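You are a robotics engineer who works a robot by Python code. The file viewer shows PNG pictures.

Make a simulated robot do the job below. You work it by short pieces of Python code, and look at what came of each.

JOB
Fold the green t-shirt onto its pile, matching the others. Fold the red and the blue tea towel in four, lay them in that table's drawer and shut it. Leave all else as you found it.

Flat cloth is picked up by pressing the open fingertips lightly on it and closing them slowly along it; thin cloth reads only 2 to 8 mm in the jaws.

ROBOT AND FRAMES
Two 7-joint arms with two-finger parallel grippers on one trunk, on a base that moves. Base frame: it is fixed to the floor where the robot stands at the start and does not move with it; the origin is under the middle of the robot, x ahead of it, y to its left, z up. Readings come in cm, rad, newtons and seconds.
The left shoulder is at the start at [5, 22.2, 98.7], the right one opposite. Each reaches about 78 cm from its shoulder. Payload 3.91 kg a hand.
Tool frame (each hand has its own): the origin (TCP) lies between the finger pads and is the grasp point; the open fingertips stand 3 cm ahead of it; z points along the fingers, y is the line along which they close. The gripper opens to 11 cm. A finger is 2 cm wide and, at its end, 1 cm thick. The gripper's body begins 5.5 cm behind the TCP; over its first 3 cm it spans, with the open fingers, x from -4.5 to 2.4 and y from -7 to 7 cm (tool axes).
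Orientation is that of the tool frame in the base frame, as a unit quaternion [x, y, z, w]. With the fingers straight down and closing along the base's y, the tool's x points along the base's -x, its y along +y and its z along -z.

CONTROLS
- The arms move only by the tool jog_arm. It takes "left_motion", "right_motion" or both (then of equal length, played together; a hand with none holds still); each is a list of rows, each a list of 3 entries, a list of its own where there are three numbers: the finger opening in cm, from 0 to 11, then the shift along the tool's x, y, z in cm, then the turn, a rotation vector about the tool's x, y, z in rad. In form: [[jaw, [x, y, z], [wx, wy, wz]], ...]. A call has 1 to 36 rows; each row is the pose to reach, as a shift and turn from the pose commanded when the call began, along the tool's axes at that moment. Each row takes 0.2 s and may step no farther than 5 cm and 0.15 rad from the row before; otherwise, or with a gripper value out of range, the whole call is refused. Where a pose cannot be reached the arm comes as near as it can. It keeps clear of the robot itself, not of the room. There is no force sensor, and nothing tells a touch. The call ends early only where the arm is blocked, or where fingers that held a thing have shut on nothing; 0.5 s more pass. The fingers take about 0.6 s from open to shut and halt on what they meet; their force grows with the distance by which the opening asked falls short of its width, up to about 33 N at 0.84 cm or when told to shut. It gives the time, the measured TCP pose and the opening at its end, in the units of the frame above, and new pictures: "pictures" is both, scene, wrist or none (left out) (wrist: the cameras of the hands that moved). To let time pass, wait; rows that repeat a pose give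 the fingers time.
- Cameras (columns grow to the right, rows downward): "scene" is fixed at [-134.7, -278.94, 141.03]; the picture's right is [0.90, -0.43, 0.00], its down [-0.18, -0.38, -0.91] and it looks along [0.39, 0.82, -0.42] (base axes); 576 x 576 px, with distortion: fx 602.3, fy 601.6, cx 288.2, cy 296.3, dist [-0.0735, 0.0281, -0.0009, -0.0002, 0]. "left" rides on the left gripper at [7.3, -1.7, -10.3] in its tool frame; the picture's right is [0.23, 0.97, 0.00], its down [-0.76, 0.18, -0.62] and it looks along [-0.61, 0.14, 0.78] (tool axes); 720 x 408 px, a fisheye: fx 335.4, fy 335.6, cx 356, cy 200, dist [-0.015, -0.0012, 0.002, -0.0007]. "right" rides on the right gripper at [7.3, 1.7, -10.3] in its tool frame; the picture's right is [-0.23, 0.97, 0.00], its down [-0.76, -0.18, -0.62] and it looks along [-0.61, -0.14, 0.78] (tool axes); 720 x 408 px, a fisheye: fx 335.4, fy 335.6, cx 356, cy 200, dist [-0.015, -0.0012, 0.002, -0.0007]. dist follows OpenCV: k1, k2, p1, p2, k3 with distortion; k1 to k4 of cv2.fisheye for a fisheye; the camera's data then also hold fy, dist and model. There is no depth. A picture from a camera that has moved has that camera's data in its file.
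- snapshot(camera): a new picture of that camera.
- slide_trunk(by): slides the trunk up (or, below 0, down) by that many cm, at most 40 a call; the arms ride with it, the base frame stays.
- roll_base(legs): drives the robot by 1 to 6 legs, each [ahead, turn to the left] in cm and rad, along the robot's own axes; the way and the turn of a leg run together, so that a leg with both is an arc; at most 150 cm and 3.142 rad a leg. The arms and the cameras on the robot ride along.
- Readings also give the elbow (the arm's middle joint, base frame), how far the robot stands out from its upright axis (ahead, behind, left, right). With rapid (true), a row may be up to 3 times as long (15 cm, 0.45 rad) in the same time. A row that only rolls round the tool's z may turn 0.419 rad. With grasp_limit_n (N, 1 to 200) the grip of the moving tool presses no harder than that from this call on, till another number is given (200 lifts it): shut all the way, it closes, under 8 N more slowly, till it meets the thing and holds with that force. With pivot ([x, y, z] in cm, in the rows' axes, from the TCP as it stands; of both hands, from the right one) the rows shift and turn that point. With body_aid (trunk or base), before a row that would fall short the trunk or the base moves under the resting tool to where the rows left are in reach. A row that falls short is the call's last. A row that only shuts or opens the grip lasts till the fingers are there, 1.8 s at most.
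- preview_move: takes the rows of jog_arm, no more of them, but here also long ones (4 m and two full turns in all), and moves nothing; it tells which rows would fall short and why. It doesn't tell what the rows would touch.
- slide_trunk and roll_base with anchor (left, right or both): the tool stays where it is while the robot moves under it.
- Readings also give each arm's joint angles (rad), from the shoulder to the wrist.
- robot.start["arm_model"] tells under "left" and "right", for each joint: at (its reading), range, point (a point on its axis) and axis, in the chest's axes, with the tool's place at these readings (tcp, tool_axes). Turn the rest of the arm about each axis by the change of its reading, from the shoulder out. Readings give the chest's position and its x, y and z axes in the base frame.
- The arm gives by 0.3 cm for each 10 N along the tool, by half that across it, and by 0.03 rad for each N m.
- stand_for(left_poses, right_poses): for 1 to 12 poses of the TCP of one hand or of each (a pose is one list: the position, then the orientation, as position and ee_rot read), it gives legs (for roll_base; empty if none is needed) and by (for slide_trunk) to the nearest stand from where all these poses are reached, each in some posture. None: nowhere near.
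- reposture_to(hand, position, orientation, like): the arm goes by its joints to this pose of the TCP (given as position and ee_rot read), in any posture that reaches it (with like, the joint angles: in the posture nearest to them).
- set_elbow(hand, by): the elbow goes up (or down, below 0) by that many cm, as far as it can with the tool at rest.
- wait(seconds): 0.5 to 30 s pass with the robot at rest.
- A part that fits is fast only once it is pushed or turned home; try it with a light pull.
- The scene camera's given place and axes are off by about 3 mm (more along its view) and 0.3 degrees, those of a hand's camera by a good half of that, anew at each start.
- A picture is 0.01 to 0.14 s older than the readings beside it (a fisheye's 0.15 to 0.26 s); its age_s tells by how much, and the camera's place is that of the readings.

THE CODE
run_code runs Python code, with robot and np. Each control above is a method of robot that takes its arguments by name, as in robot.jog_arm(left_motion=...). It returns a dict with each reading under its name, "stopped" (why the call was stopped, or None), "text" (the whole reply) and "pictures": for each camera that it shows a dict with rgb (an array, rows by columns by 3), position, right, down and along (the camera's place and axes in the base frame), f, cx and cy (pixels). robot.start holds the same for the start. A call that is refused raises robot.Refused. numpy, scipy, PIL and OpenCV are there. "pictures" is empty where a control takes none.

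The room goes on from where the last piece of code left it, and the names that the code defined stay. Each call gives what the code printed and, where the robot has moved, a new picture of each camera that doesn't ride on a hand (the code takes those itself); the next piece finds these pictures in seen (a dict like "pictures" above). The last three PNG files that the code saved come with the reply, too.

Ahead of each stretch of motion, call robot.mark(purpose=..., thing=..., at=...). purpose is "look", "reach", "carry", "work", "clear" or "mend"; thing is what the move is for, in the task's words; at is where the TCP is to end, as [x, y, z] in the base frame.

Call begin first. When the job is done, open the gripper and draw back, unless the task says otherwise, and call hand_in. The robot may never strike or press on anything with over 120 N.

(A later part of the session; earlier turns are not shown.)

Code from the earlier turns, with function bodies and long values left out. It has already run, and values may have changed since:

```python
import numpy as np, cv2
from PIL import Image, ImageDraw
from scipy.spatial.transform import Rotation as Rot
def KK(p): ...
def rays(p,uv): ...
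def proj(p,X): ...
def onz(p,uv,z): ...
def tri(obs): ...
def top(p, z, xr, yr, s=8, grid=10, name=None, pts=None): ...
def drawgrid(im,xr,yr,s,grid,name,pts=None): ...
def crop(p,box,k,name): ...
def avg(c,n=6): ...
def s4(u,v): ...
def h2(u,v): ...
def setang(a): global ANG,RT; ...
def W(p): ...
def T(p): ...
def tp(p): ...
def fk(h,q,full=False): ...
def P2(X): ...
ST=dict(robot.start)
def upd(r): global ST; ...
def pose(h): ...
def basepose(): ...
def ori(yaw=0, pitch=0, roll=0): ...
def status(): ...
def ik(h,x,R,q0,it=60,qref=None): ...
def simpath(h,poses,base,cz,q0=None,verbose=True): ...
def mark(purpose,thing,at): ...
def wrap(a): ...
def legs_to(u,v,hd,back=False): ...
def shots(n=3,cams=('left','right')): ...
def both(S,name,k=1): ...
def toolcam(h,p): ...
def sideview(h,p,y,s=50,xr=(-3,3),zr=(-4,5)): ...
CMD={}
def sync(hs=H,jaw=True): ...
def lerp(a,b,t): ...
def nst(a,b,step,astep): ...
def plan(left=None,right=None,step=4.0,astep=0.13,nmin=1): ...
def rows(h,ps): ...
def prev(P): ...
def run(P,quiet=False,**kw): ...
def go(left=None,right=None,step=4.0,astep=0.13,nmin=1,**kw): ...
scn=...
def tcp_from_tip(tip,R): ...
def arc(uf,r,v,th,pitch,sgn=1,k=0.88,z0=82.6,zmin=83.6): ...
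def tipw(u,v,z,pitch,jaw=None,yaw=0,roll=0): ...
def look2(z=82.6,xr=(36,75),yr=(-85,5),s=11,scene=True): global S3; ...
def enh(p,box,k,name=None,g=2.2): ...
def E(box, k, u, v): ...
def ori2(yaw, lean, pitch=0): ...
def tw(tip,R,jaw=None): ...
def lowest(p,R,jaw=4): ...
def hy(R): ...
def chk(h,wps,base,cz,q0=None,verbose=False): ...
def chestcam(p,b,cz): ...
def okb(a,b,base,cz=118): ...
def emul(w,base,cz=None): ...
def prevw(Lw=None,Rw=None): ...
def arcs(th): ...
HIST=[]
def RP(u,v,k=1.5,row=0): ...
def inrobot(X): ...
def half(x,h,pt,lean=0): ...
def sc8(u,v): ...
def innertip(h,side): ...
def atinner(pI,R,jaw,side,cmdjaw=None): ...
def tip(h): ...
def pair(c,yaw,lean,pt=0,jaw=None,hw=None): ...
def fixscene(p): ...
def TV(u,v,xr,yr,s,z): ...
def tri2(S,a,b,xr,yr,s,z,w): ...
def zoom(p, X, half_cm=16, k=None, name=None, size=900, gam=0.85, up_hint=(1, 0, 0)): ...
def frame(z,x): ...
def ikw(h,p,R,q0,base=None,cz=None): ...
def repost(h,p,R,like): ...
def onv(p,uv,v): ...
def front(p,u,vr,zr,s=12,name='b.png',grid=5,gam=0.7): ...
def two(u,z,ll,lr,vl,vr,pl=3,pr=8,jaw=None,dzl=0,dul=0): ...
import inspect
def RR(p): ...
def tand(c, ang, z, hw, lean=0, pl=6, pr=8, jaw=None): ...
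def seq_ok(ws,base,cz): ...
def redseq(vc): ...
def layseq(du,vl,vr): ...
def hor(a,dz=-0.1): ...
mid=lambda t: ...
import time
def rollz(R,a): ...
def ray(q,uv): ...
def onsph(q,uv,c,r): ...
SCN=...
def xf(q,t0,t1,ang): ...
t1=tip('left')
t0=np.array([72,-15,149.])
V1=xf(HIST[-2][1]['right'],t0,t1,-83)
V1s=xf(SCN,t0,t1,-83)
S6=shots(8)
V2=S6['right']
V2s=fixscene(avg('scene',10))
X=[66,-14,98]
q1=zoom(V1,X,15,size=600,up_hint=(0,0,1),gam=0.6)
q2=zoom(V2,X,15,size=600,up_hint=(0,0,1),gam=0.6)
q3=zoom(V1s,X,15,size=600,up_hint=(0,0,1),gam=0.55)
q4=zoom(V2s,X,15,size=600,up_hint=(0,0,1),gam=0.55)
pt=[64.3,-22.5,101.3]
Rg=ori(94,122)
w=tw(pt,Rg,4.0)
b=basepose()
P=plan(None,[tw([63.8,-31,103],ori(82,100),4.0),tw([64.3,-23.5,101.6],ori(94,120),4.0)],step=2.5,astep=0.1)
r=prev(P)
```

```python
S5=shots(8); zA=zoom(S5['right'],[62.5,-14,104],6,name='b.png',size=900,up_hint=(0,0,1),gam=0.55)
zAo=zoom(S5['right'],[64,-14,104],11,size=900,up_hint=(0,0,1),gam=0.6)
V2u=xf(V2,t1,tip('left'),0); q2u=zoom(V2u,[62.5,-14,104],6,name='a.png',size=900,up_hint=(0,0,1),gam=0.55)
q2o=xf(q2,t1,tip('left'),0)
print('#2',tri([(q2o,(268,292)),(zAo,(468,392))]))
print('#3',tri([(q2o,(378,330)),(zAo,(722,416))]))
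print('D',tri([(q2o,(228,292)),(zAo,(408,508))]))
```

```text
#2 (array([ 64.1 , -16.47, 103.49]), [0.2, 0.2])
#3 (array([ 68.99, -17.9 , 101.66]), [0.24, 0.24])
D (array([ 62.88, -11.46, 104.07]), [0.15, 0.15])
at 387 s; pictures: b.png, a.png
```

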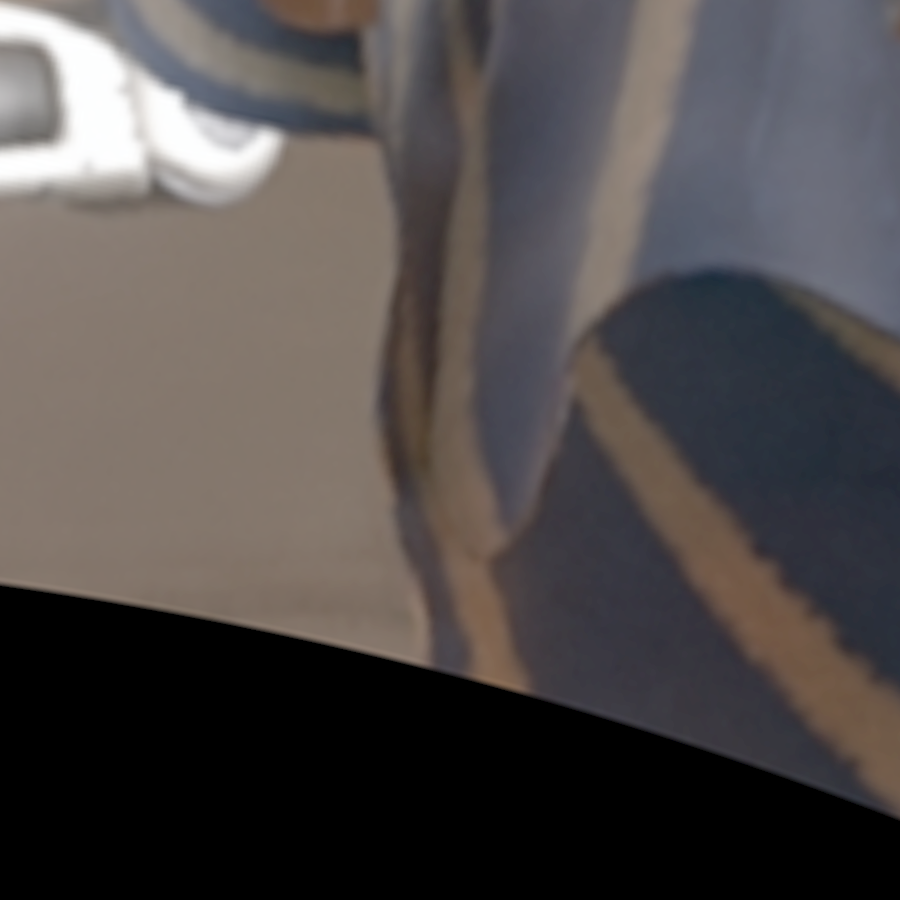

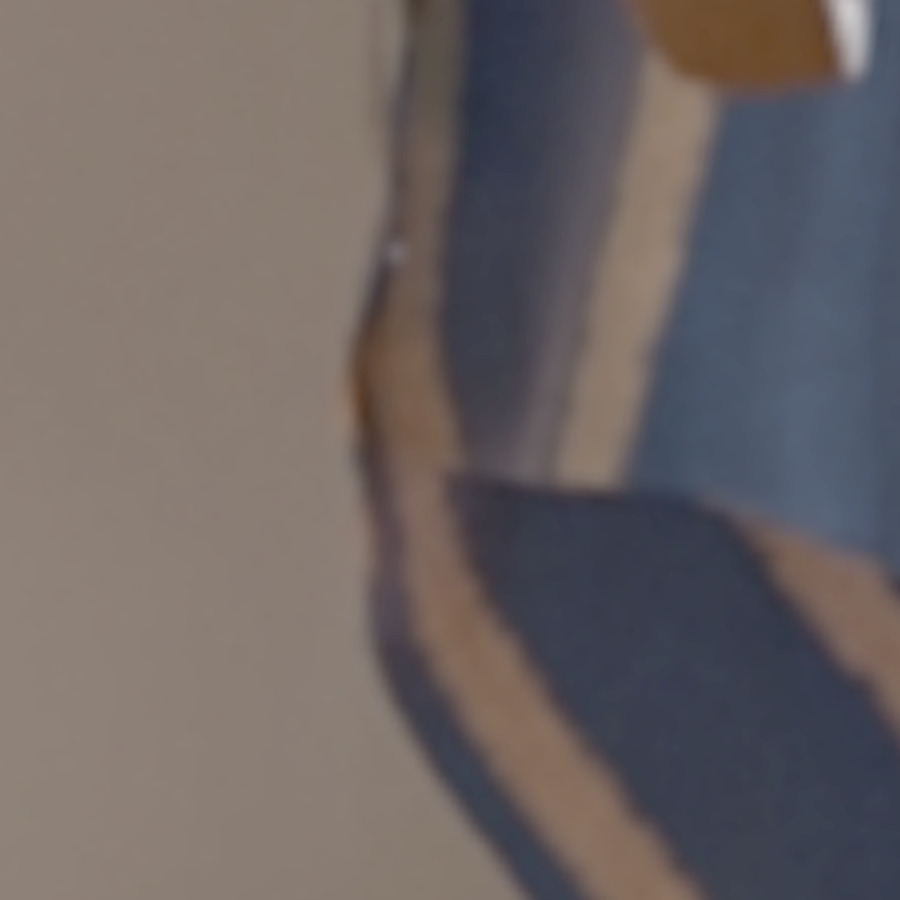

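```python
W1=[tw([65.1,-19,101.7],ori(99,121),1.9),tw([64.3,-15.2,104.0],ori(102,127),1.9)]
W2=[tw([63.5,-12.2,105.8],ori(104,130),1.9)]
r=prev(plan(None,W1+W2,step=1.5))
if 'every row' in r['text']:
    go(None,W1,step=1.5); status()
    S5=shots(4,('right',)); both(S5,'a.png',1.5)
    zA=zoom(S5['right'],[63.5,-14,104],6,name='b.png',size=900,up_hint=(0,0,1),gam=0.55)
```

```text
11 rows; every row is in reach
err {'right': array([-0.02, -0.01,  0.06])} open [1.91] cz 123.77
t 389.1 base [ 24.71 -27.57  -7.89] chest z 123.77 stopped None
left [ 65.37  -8.88 156.85] z-axis [ 0.2  -0.74 -0.64] y-axis [0.97 0.26 0.01] open 0.18 q [ 2.43  0.67 -1.16  0.86  2.22 -1.95 -0.34] elb [ 50.12   8.9  142.8 ]
right [ 64.76 -17.47 102.31] z-axis [-0.17  0.78  0.6 ] y-axis [-0.98 -0.21 -0.  ] open 1.91 q [ 0.54 -0.2  -0.68  0.78  2.46 -1.49 -1.94] elb [ 43.65 -45.14  99.8 ]
at 390 s; pictures: scene, a.png, b.png
```

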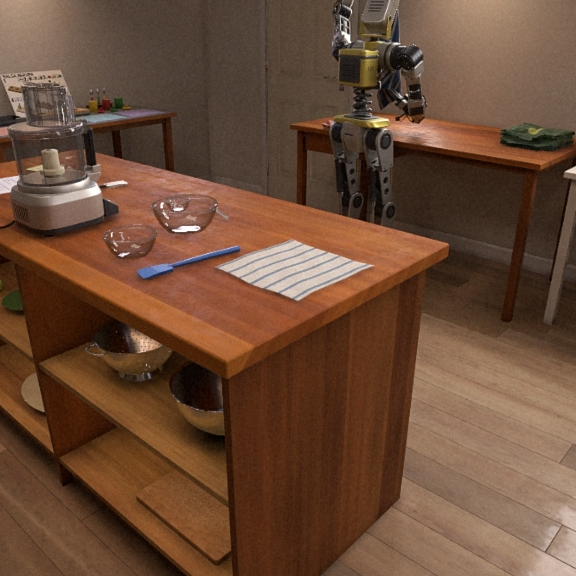

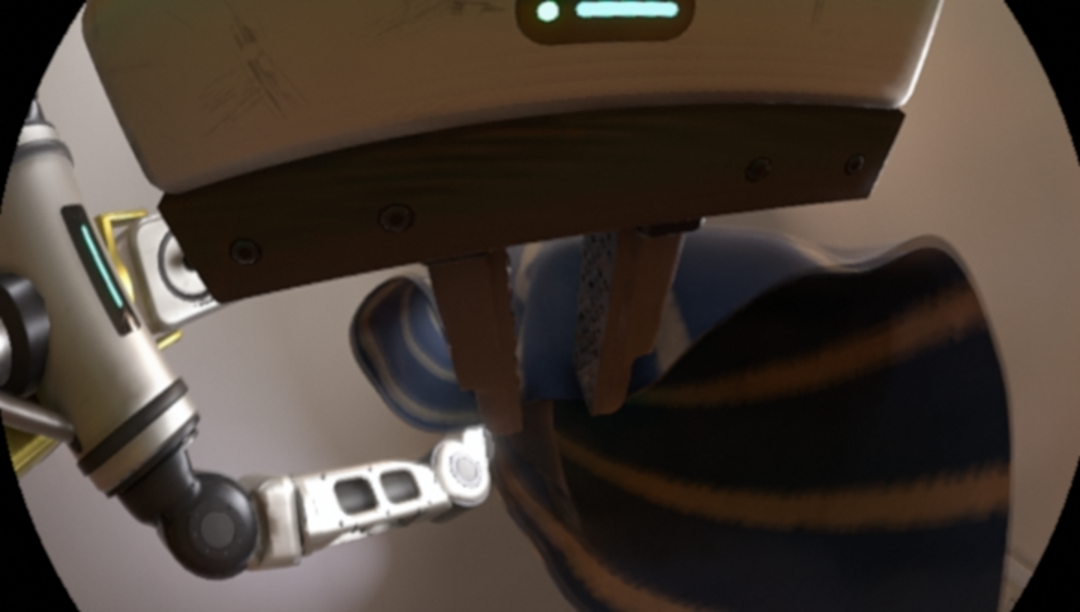

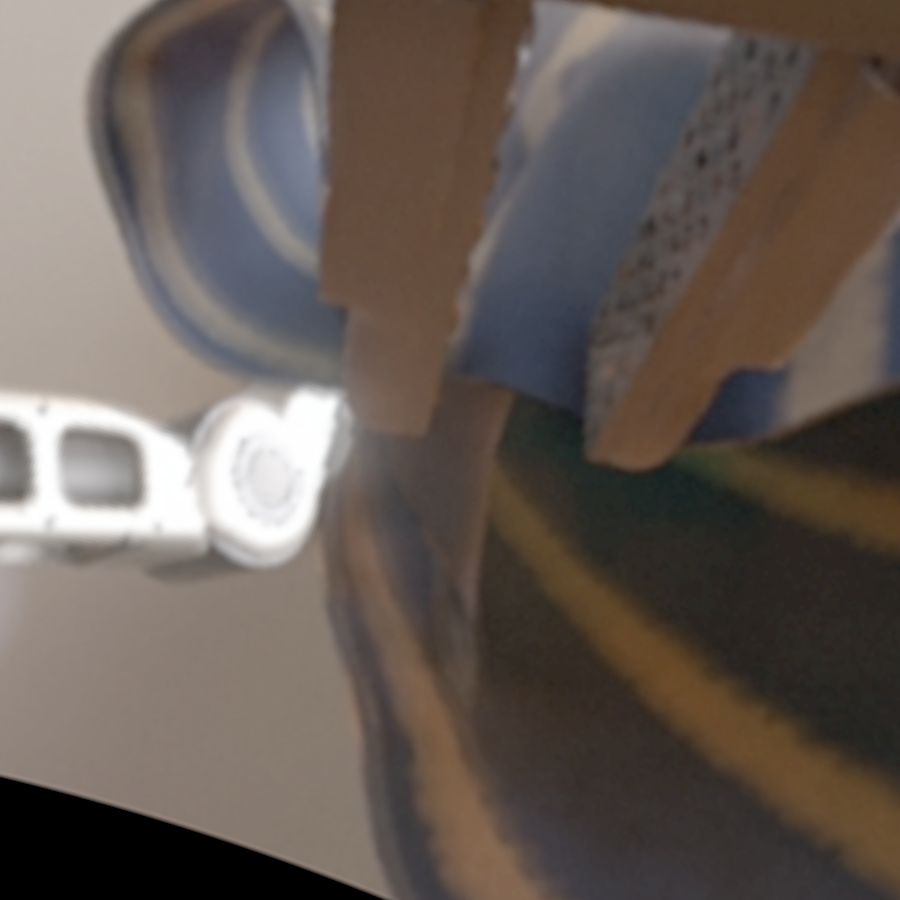

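```python
mark('mend','blue tea towel',[64.6,-17.5,100])
go(None,[tw([64.2,-15.0,101.5],ori(102,123),1.9)],step=1.3); upd(robot.wait(seconds=1))
S5=shots(4,('right',)); both(S5,'a.png',1.5)
zA=zoom(S5['right'],[63.5,-14,104],6,name='b.png',size=900,up_hint=(0,0,1),gam=0.5)
for nm,X in (('#2',[64.1,-16.47,103.49]),('#3',[68.99,-17.9,101.66]),('D',[62.88,-11.46,104.07]),('tip',tip('right'))): print(nm,proj(zA,X))
```

```text
err {'right': array([ 0.03, -0.04, -0.  ])} open [1.91] cz 123.77
#2 [[484.91 286.56]]
#3 [[955.11 189.77]]
D [[418.37 606.68]]
tip [[505.13 471.21]]
at 394 s; pictures: scene, a.png, b.png
```

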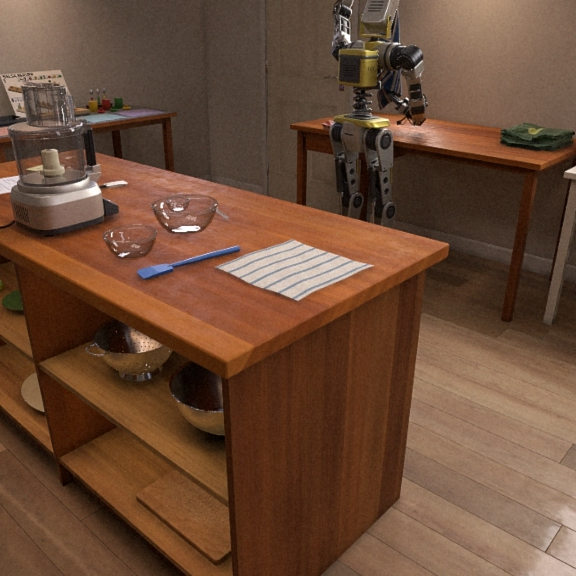

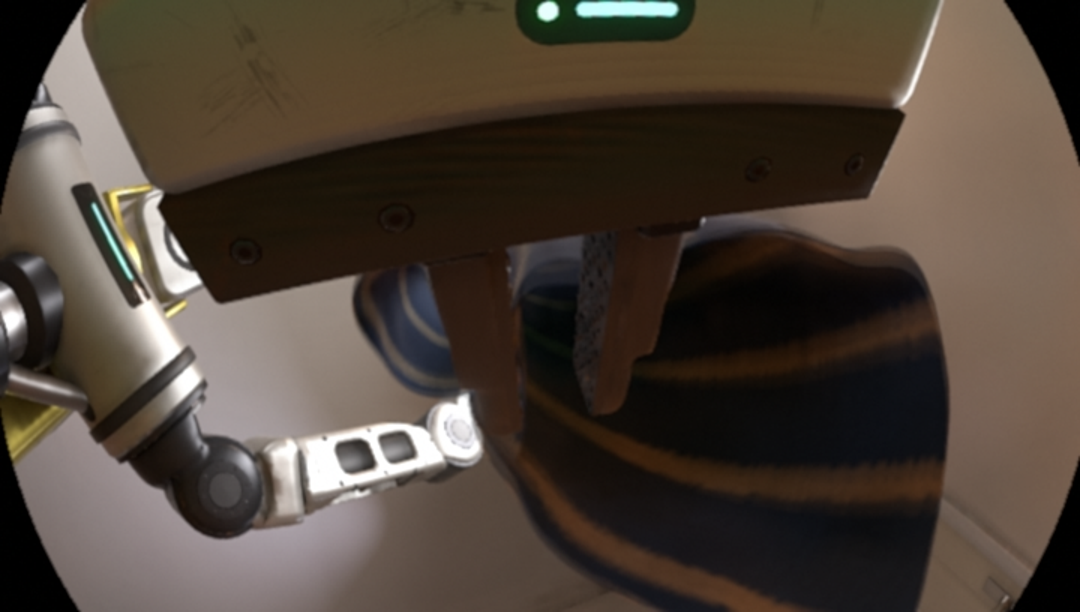

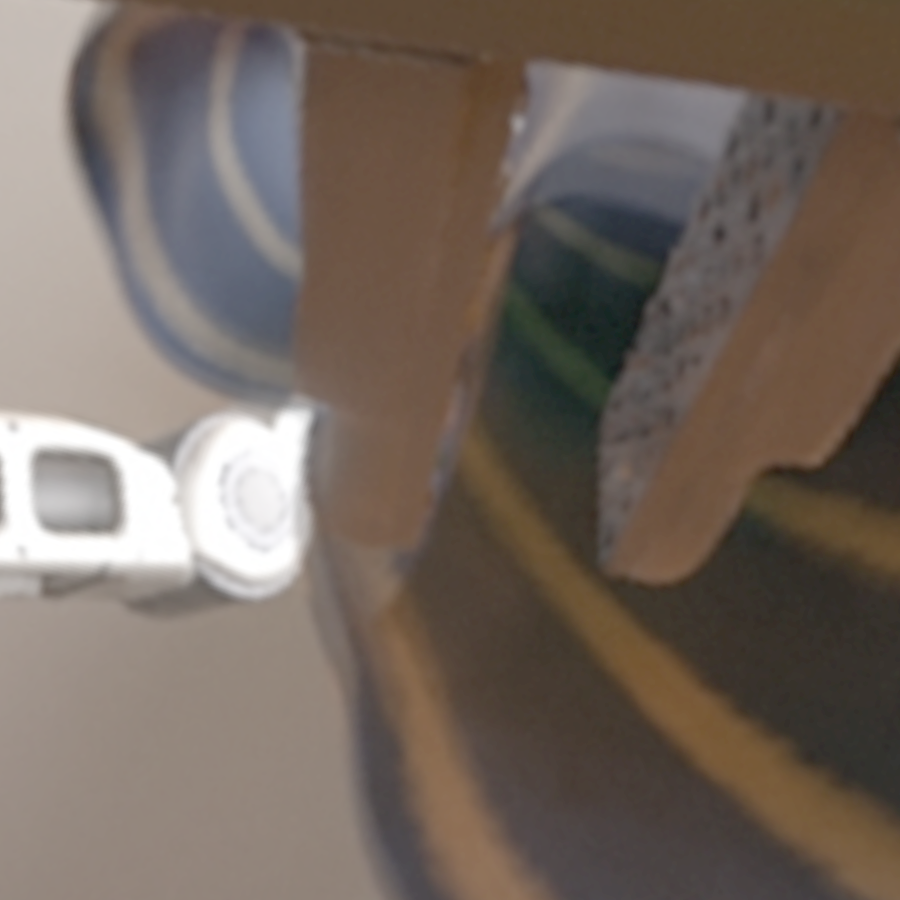

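```python
time.sleep(2)
S5=shots(8,('right',))
im=top(S5['right'],103.8,(58,70),(-21,-7),60)
im=(255*(im/255.)**0.5).astype(np.uint8)
drawgrid(im,(58,70),(-21,-7),60,1,'b.png',None)
print(S5['right']['position'])
```

```text
[ 64.07 -22.35  88.19]
at 394 s; pictures: b.png
```

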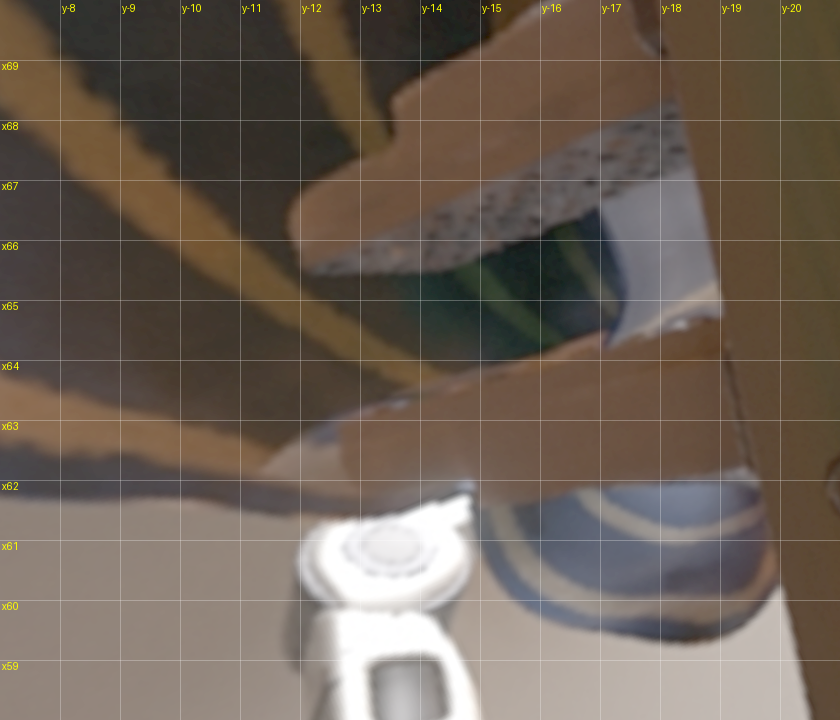

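```python
mark('reach','blue tea towel',[64,-14.6,103.9])
go(None,[tw([63.95,-14.5,103.5],ori(103,128),1.9),tw([63.5,-12.4,105.7],ori(103,131),1.9)],step=1.0); status()
S5=shots(4,('right',)); both(S5,'a.png',1.5)
zA=zoom(S5['right'],[63.5,-13,105],5,name='b.png',size=900,up_hint=(0,0,1),gam=0.5)
p=scn('s.png',(360,70,430,130),14)
```

```text
err {'right': array([ 0.06, -0.02,  0.03])} open [1.91] cz 123.8
t 395.9 base [ 24.71 -27.57  -7.89] chest z 123.8 stopped None
left [ 65.38  -8.87 156.84] z-axis [ 0.2  -0.74 -0.64] y-axis [0.97 0.26 0.  ] open 0.18 q [ 2.43  0.67 -1.16  0.86  2.22 -1.95 -0.34] elb [ 50.16   8.99 142.8 ]
right [ 64.05 -14.55 103.83] z-axis [-0.17  0.74  0.65] y-axis [-0.97 -0.22 -0.  ] open 1.91 q [ 0.55 -0.28 -0.7   0.72  2.5  -1.5  -1.98] elb [ 43.88 -42.75 100.6 ]
at 397 s; pictures: scene, a.png, b.png, s.png
```

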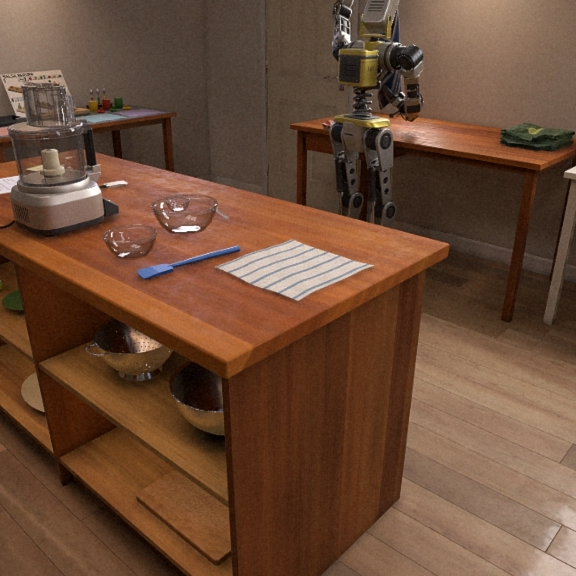

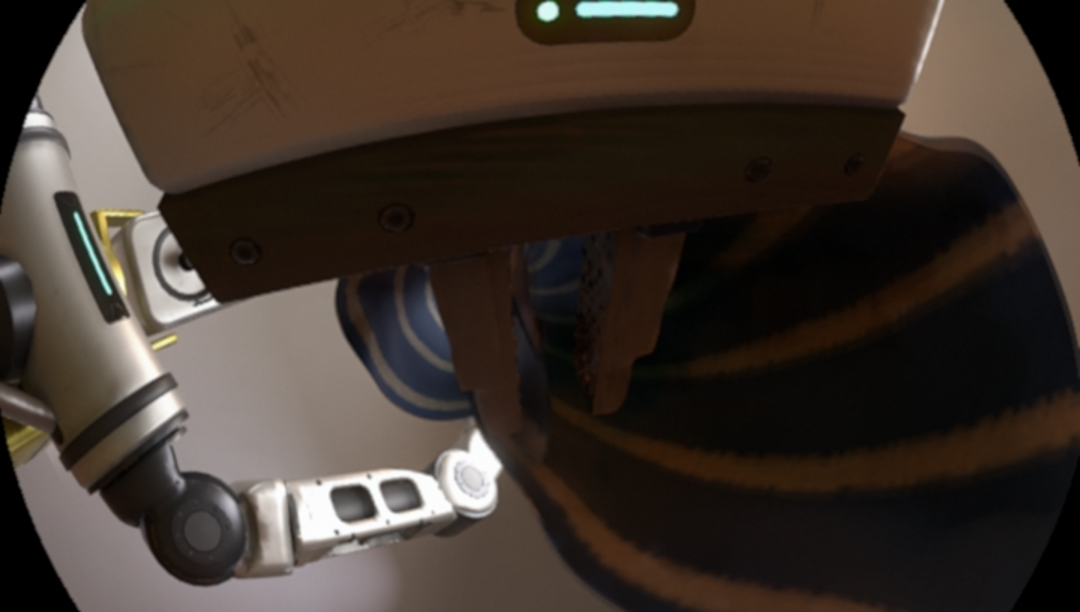

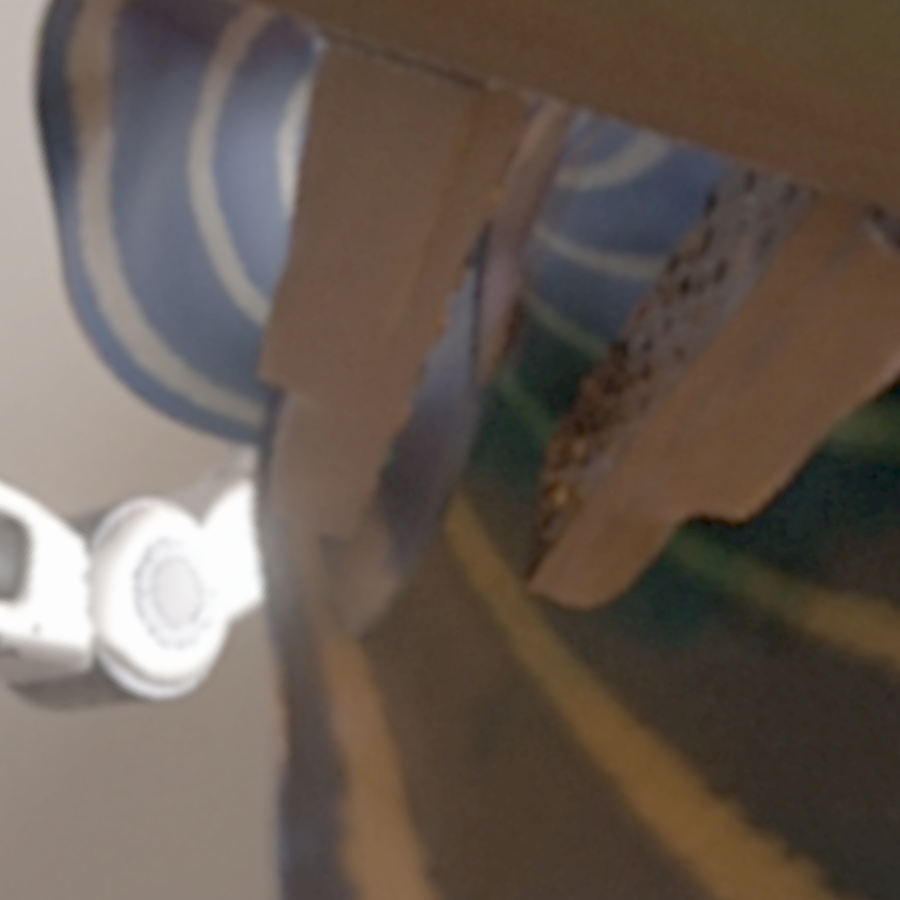

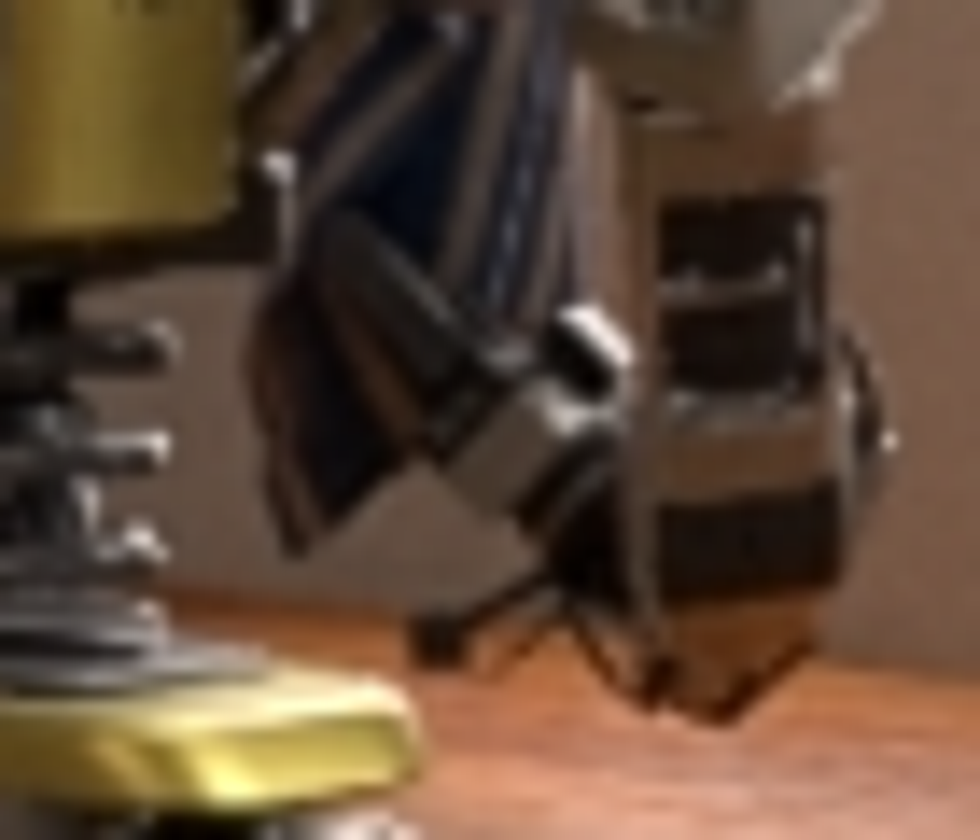

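```python
p,R,_=CMD['right']
go(None,[(p,R,0.0)],nmin=4)
print(ST['right_opening'],np.linalg.norm(tip('left')-tip('right')))
tl=tip('left')
L=[tw(tl,ori2(-75,0,50),0),tw(tl,ori2(-78,0,50),0),tw([64,-11,152],ori2(-82,3,48),0),tw([61,-10.5,139],ori2(-87,8,42),0),tw([57,-10,122],ori2(-90,12,35),0)]
R_=[tw([63.8,-18,108],ori(98,120),0),tw([63.5,-31,113.5],ori(94,98),0),tw([62,-45,120],ori(91,75),0),tw([60,-54,122],ori2(90,-3,56),0),tw([57,-58,122],ori2(90,-5,42),0)]
print([round(float(np.linalg.norm((a[0]+2.9*a[1][:,2])-(b[0]+2.9*b[1][:,2]))),1) for a,b in zip(L,R_)])
P=plan(L,R_,step=[2.5,3,3.5,3.5,3.5],astep=0.11); r=prev(P)
```

```text
err {'right': array([ 0.06, -0.03,  0.01])} open [0.21] cz 123.8
0.21 49.32053920441324
[47.5, 46.1, 46.7, 46.7, 48.0]
22 rows; every row is in reach
at 399 s; pictures: scene
```

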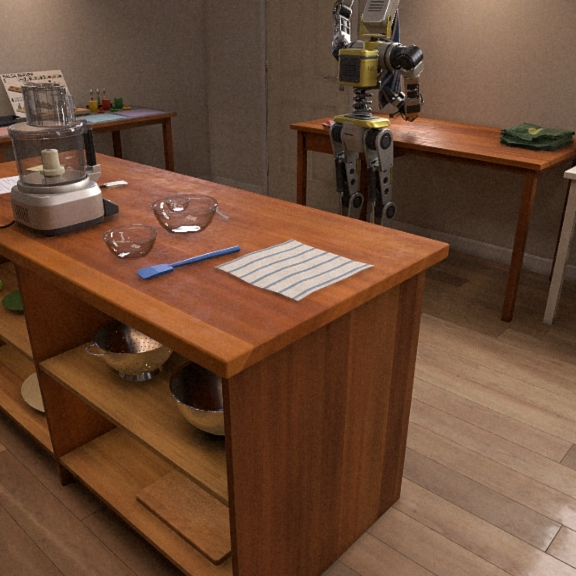

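```python
mark('work','blue tea towel',[57,-34,124])
run(P); status()
S3=shots(3); HIST.append((dict(ST),S3)); both(S3,'a.png',1.4)
p=scn('s.png',(330,30,480,150),7)
```

```text
err {'left': array([-0.13, -0.07,  0.08]), 'right': array([-0.05,  0.04,  0.03])} open [0.18, 0.21] cz 123.75
t 404.0 base [ 24.71 -27.57  -7.89] chest z 123.75 stopped None
left [ 56.38  -8.4  124.4 ] z-axis [ 0.17 -0.57 -0.8 ] y-axis [0.98 0.   0.21] open 0.18 q [ 1.83  1.54 -1.14  2.31  2.24 -1.43 -0.57] elb [ 38.93  23.17 125.3 ]
right [ 56.77 -59.9  124.18] z-axis [ 0.07  0.67 -0.74] y-axis [-1.    0.   -0.08] open 0.21 q [ 1.13  1.22 -0.5   1.8   2.23 -1.8  -0.94] elb [ 33.62 -78.76 120.5 ]
at 407 s; pictures: scene, a.png, s.png
```

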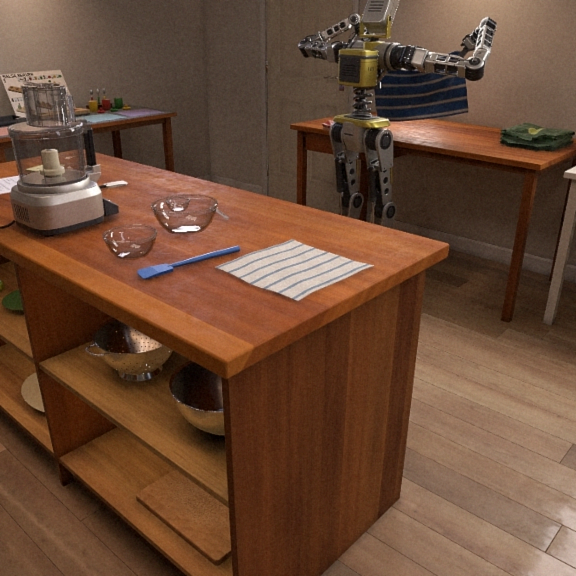

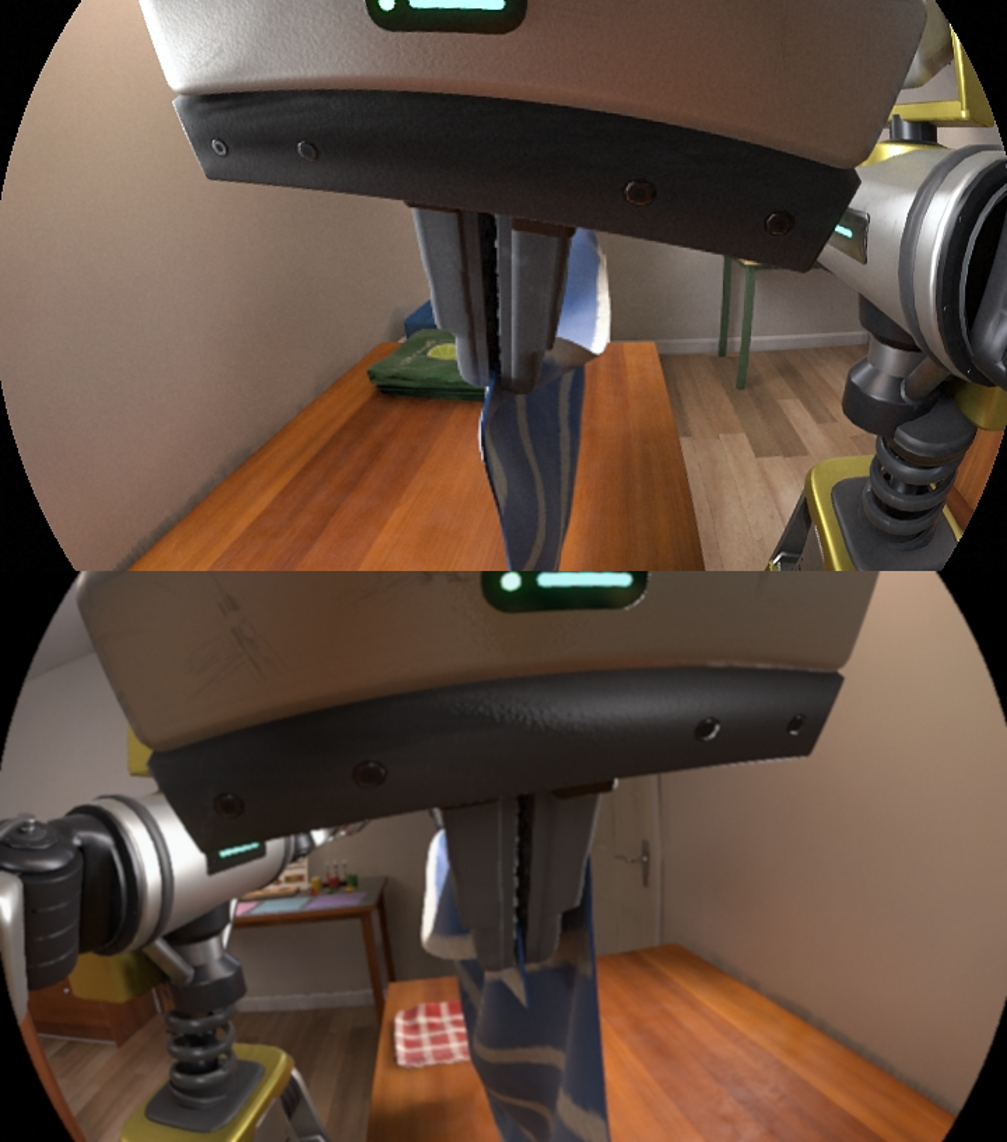

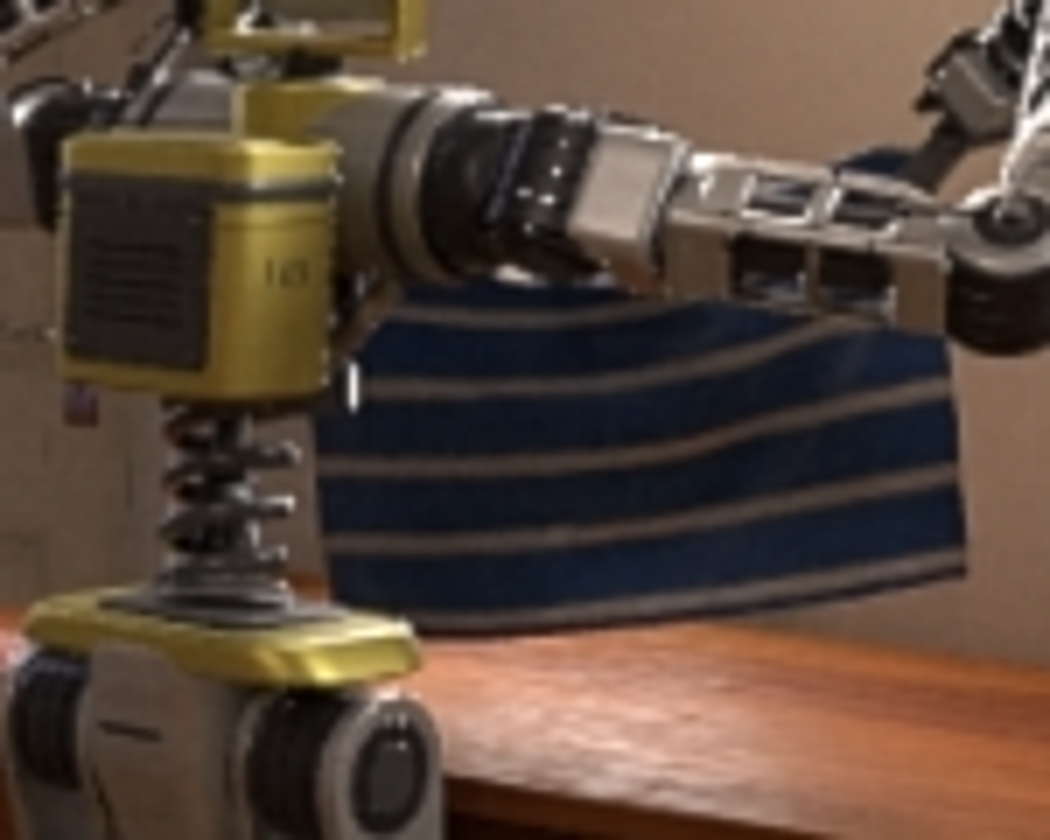

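```python
L=[tw([56,-9.3,121.5],ori2(-90,12,33),0)]
R_=[tw([56,-59.3,121.5],ori2(0,68,0),0)]
P=plan(L,R_,astep=0.12); r=prev(P)
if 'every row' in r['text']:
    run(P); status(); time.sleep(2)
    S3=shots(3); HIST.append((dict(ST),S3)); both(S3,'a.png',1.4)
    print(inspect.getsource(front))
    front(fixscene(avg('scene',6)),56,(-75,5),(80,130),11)
```

```text
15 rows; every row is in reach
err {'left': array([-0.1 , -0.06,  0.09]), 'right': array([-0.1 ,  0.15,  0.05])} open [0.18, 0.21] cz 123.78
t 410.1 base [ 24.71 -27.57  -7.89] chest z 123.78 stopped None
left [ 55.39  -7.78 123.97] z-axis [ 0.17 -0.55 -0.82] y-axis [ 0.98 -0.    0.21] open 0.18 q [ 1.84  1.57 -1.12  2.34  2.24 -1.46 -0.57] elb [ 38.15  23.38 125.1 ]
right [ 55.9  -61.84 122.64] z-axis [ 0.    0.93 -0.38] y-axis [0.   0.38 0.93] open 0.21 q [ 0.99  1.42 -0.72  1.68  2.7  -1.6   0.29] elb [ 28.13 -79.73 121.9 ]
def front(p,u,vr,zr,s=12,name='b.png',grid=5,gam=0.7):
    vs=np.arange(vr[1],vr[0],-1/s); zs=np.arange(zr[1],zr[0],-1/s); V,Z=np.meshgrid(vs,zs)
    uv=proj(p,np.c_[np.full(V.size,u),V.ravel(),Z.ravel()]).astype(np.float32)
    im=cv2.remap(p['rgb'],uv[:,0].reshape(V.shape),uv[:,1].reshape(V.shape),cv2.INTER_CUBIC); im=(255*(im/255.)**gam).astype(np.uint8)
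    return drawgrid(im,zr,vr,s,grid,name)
at 411 s; pictures: scene, a.png, b.png
```

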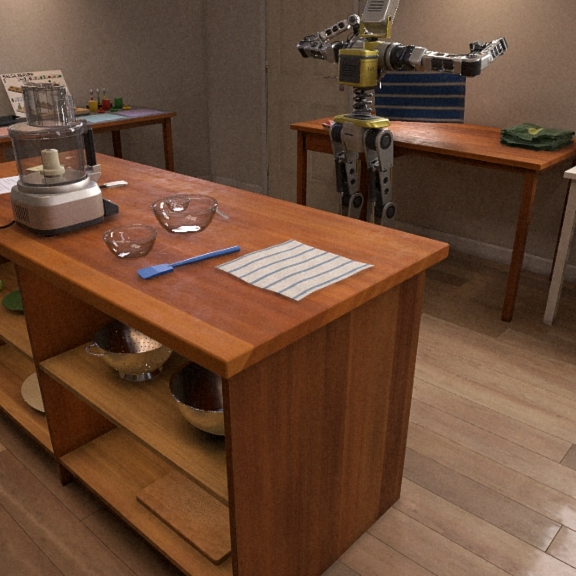

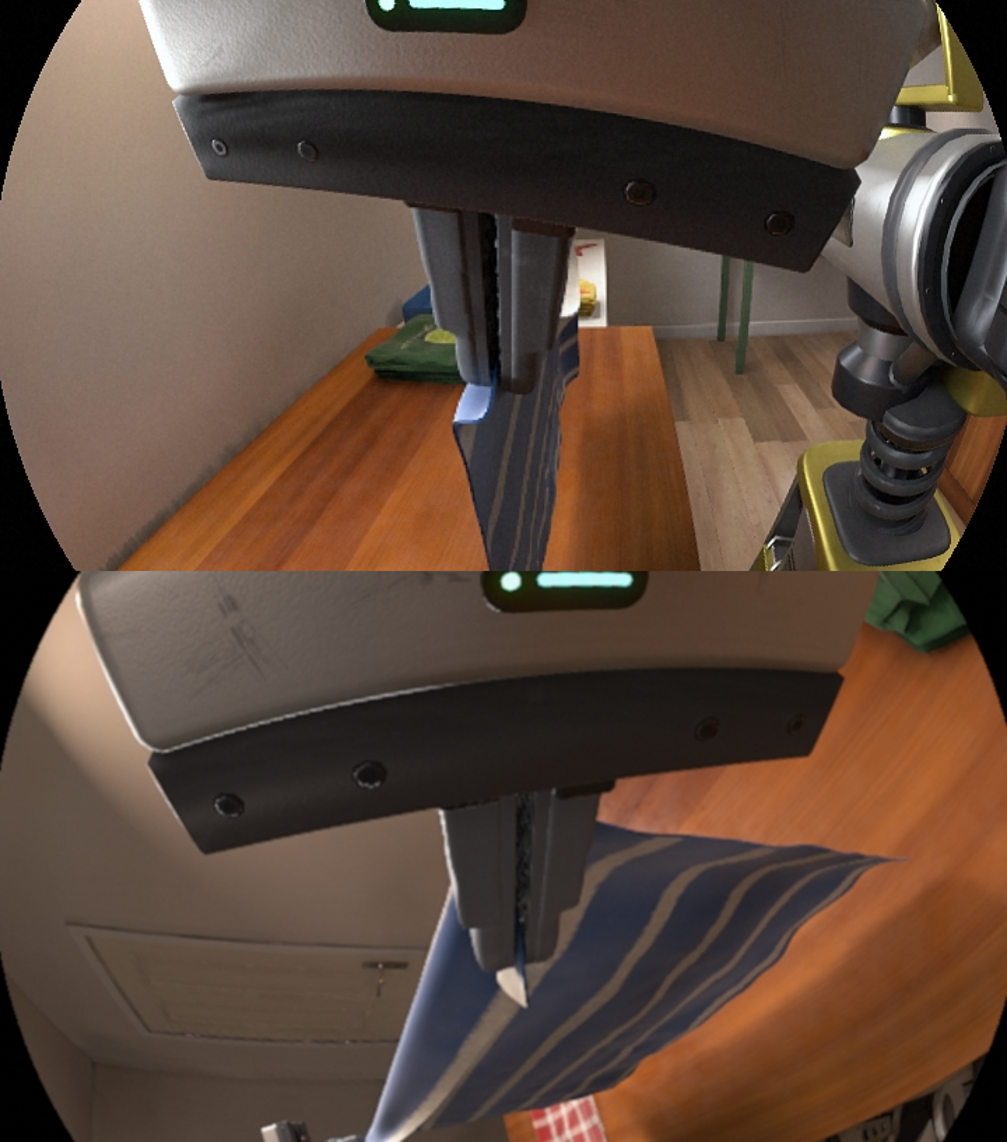

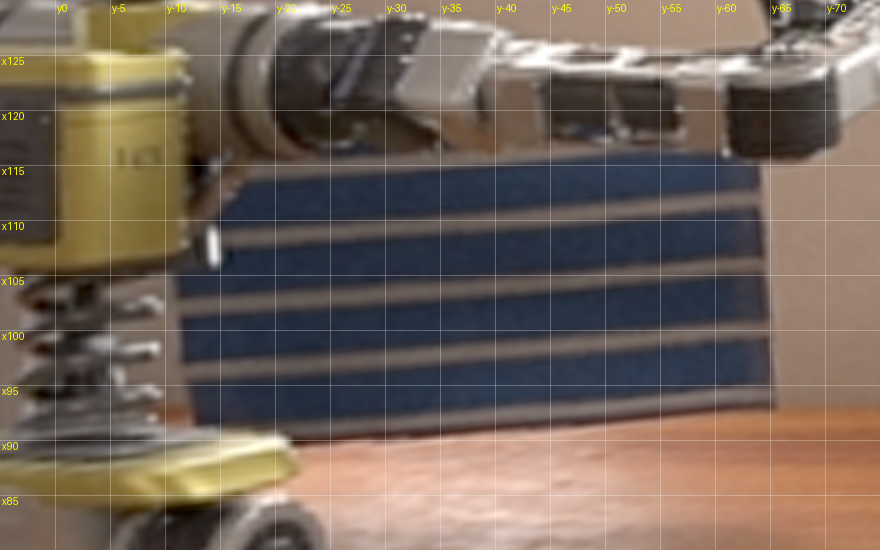

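```python
SC=fixscene(avg('scene',6))
def pxf(x,y,k=1.4,row=1): return (719-(x/k-0.15),407-((y/k-0.15)-408*row))
print('C',tri([(S3['right'],pxf(900,859)),(SC,proj(SC,[56,-65.5,93])[0])]))
print('bottom edge by right cam',[ (onz(S3['right'],pxf(*p_),z_)[0]).round(1) for p_,z_ in (((700,1020),91.5),((610,1088),90.3),((510,1110),89.5))])
e=57.5; vl,vr=-9.3,-59.0
def zl(du,hl,hr,dr,ll,pl,yr,lr=66): return tw([e+du,vl,82.1+hl],ori2(-90,ll,pl),0),tw([e+du+dr,vr,82.1+hr],ori2(yr,lr,0),0)
FW=[zl(-1.3,31.7,28.3,-2.5,8,42,0),zl(3.2,29.2,25.8,-2.5,10,38,-5),zl(9.2,24.9,21.5,-2.5,15,32,-12),zl(16.2,19.2,15.8,-2.5,20,27,-20),zl(22.2,13.8,10.6,-2.5,25,22,-26)]
BK=[zl(18,13.3,11,-2.5,27,20,-20),zl(12,11,10.3,-2.3,30,18,-10),zl(6.5,7.3,7.6,-2,32,16,0),zl(4.2,5.5,6,-2,33,15,5)]
P=plan([w[0] for w in FW+BK],[w[1] for w in FW+BK],step=2.6); r=prev(P)
print([lowest(*w[1],)['body'] for w in FW+BK],[lowest(*w[1],)['cam'] for w in FW+BK])
```

```text
C (array([ 57.63, -64.6 ,  92.72]), [0.09, 0.09])
bottom edge by right cam [array([ 58.1, -39.1,  91.5]), array([ 56.8, -19.3,  90.3]), array([61.7, 15. , 89.5])]
28 rows; every row is in reach
[107.4, 104.9, 100.6, 94.9, 89.7, 90.1, 89.4, 86.7, 85.1] [111.2, 108.7, 104.4, 98.7, 93.5, 93.9, 93.2, 90.5, 88.9]
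at 411 s; pictures: scene
```

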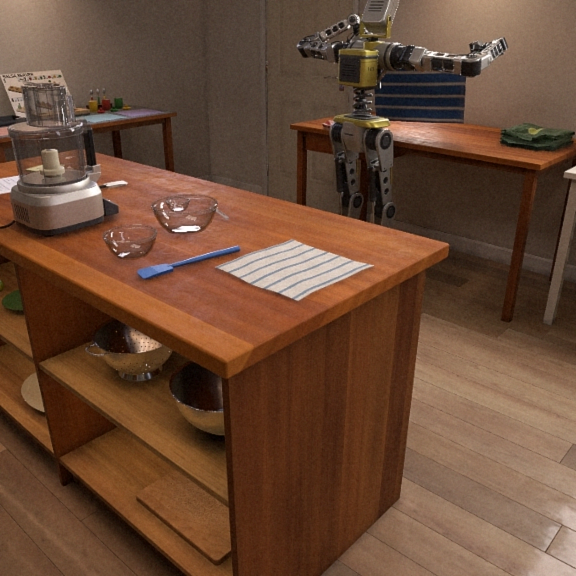

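```python
FW=[zl(-1.0,31.9,28.6,-1.3,8,42,0,66),zl(3.2,29.3,26.0,-1.3,10,38,-6,65),zl(9.2,24.9,21.6,-1.3,15,32,-14,63),zl(16.2,19.2,15.9,-1.3,20,27,-23,60),zl(22.2,13.8,10.7,-1.3,25,22,-30,58)]
BK=[zl(18,13.5,11.3,-1.5,27,20,-22,60),zl(12,11.5,10.8,-1.7,30,18,-10,64),zl(6.5,7.6,8.0,-1.8,32,16,0,66)]
P=plan([w[0] for w in FW+BK],[w[1] for w in FW+BK],step=2.6); r=prev(P)
if 'every row' in r['text']:
    mark('work','blue tea towel',[63,-34,92])
    run(P)
    look2(82.3,(48,88),(-70,2),12)
```

```text
26 rows; every row is in reach
err {'left': array([-0.17, -0.02,  0.05]), 'right': array([-0.1 , -0.03,  0.02])} open [0.18, 0.18] cz 123.88
at 418 s; pictures: scene, a.png, b.png, s.png
```

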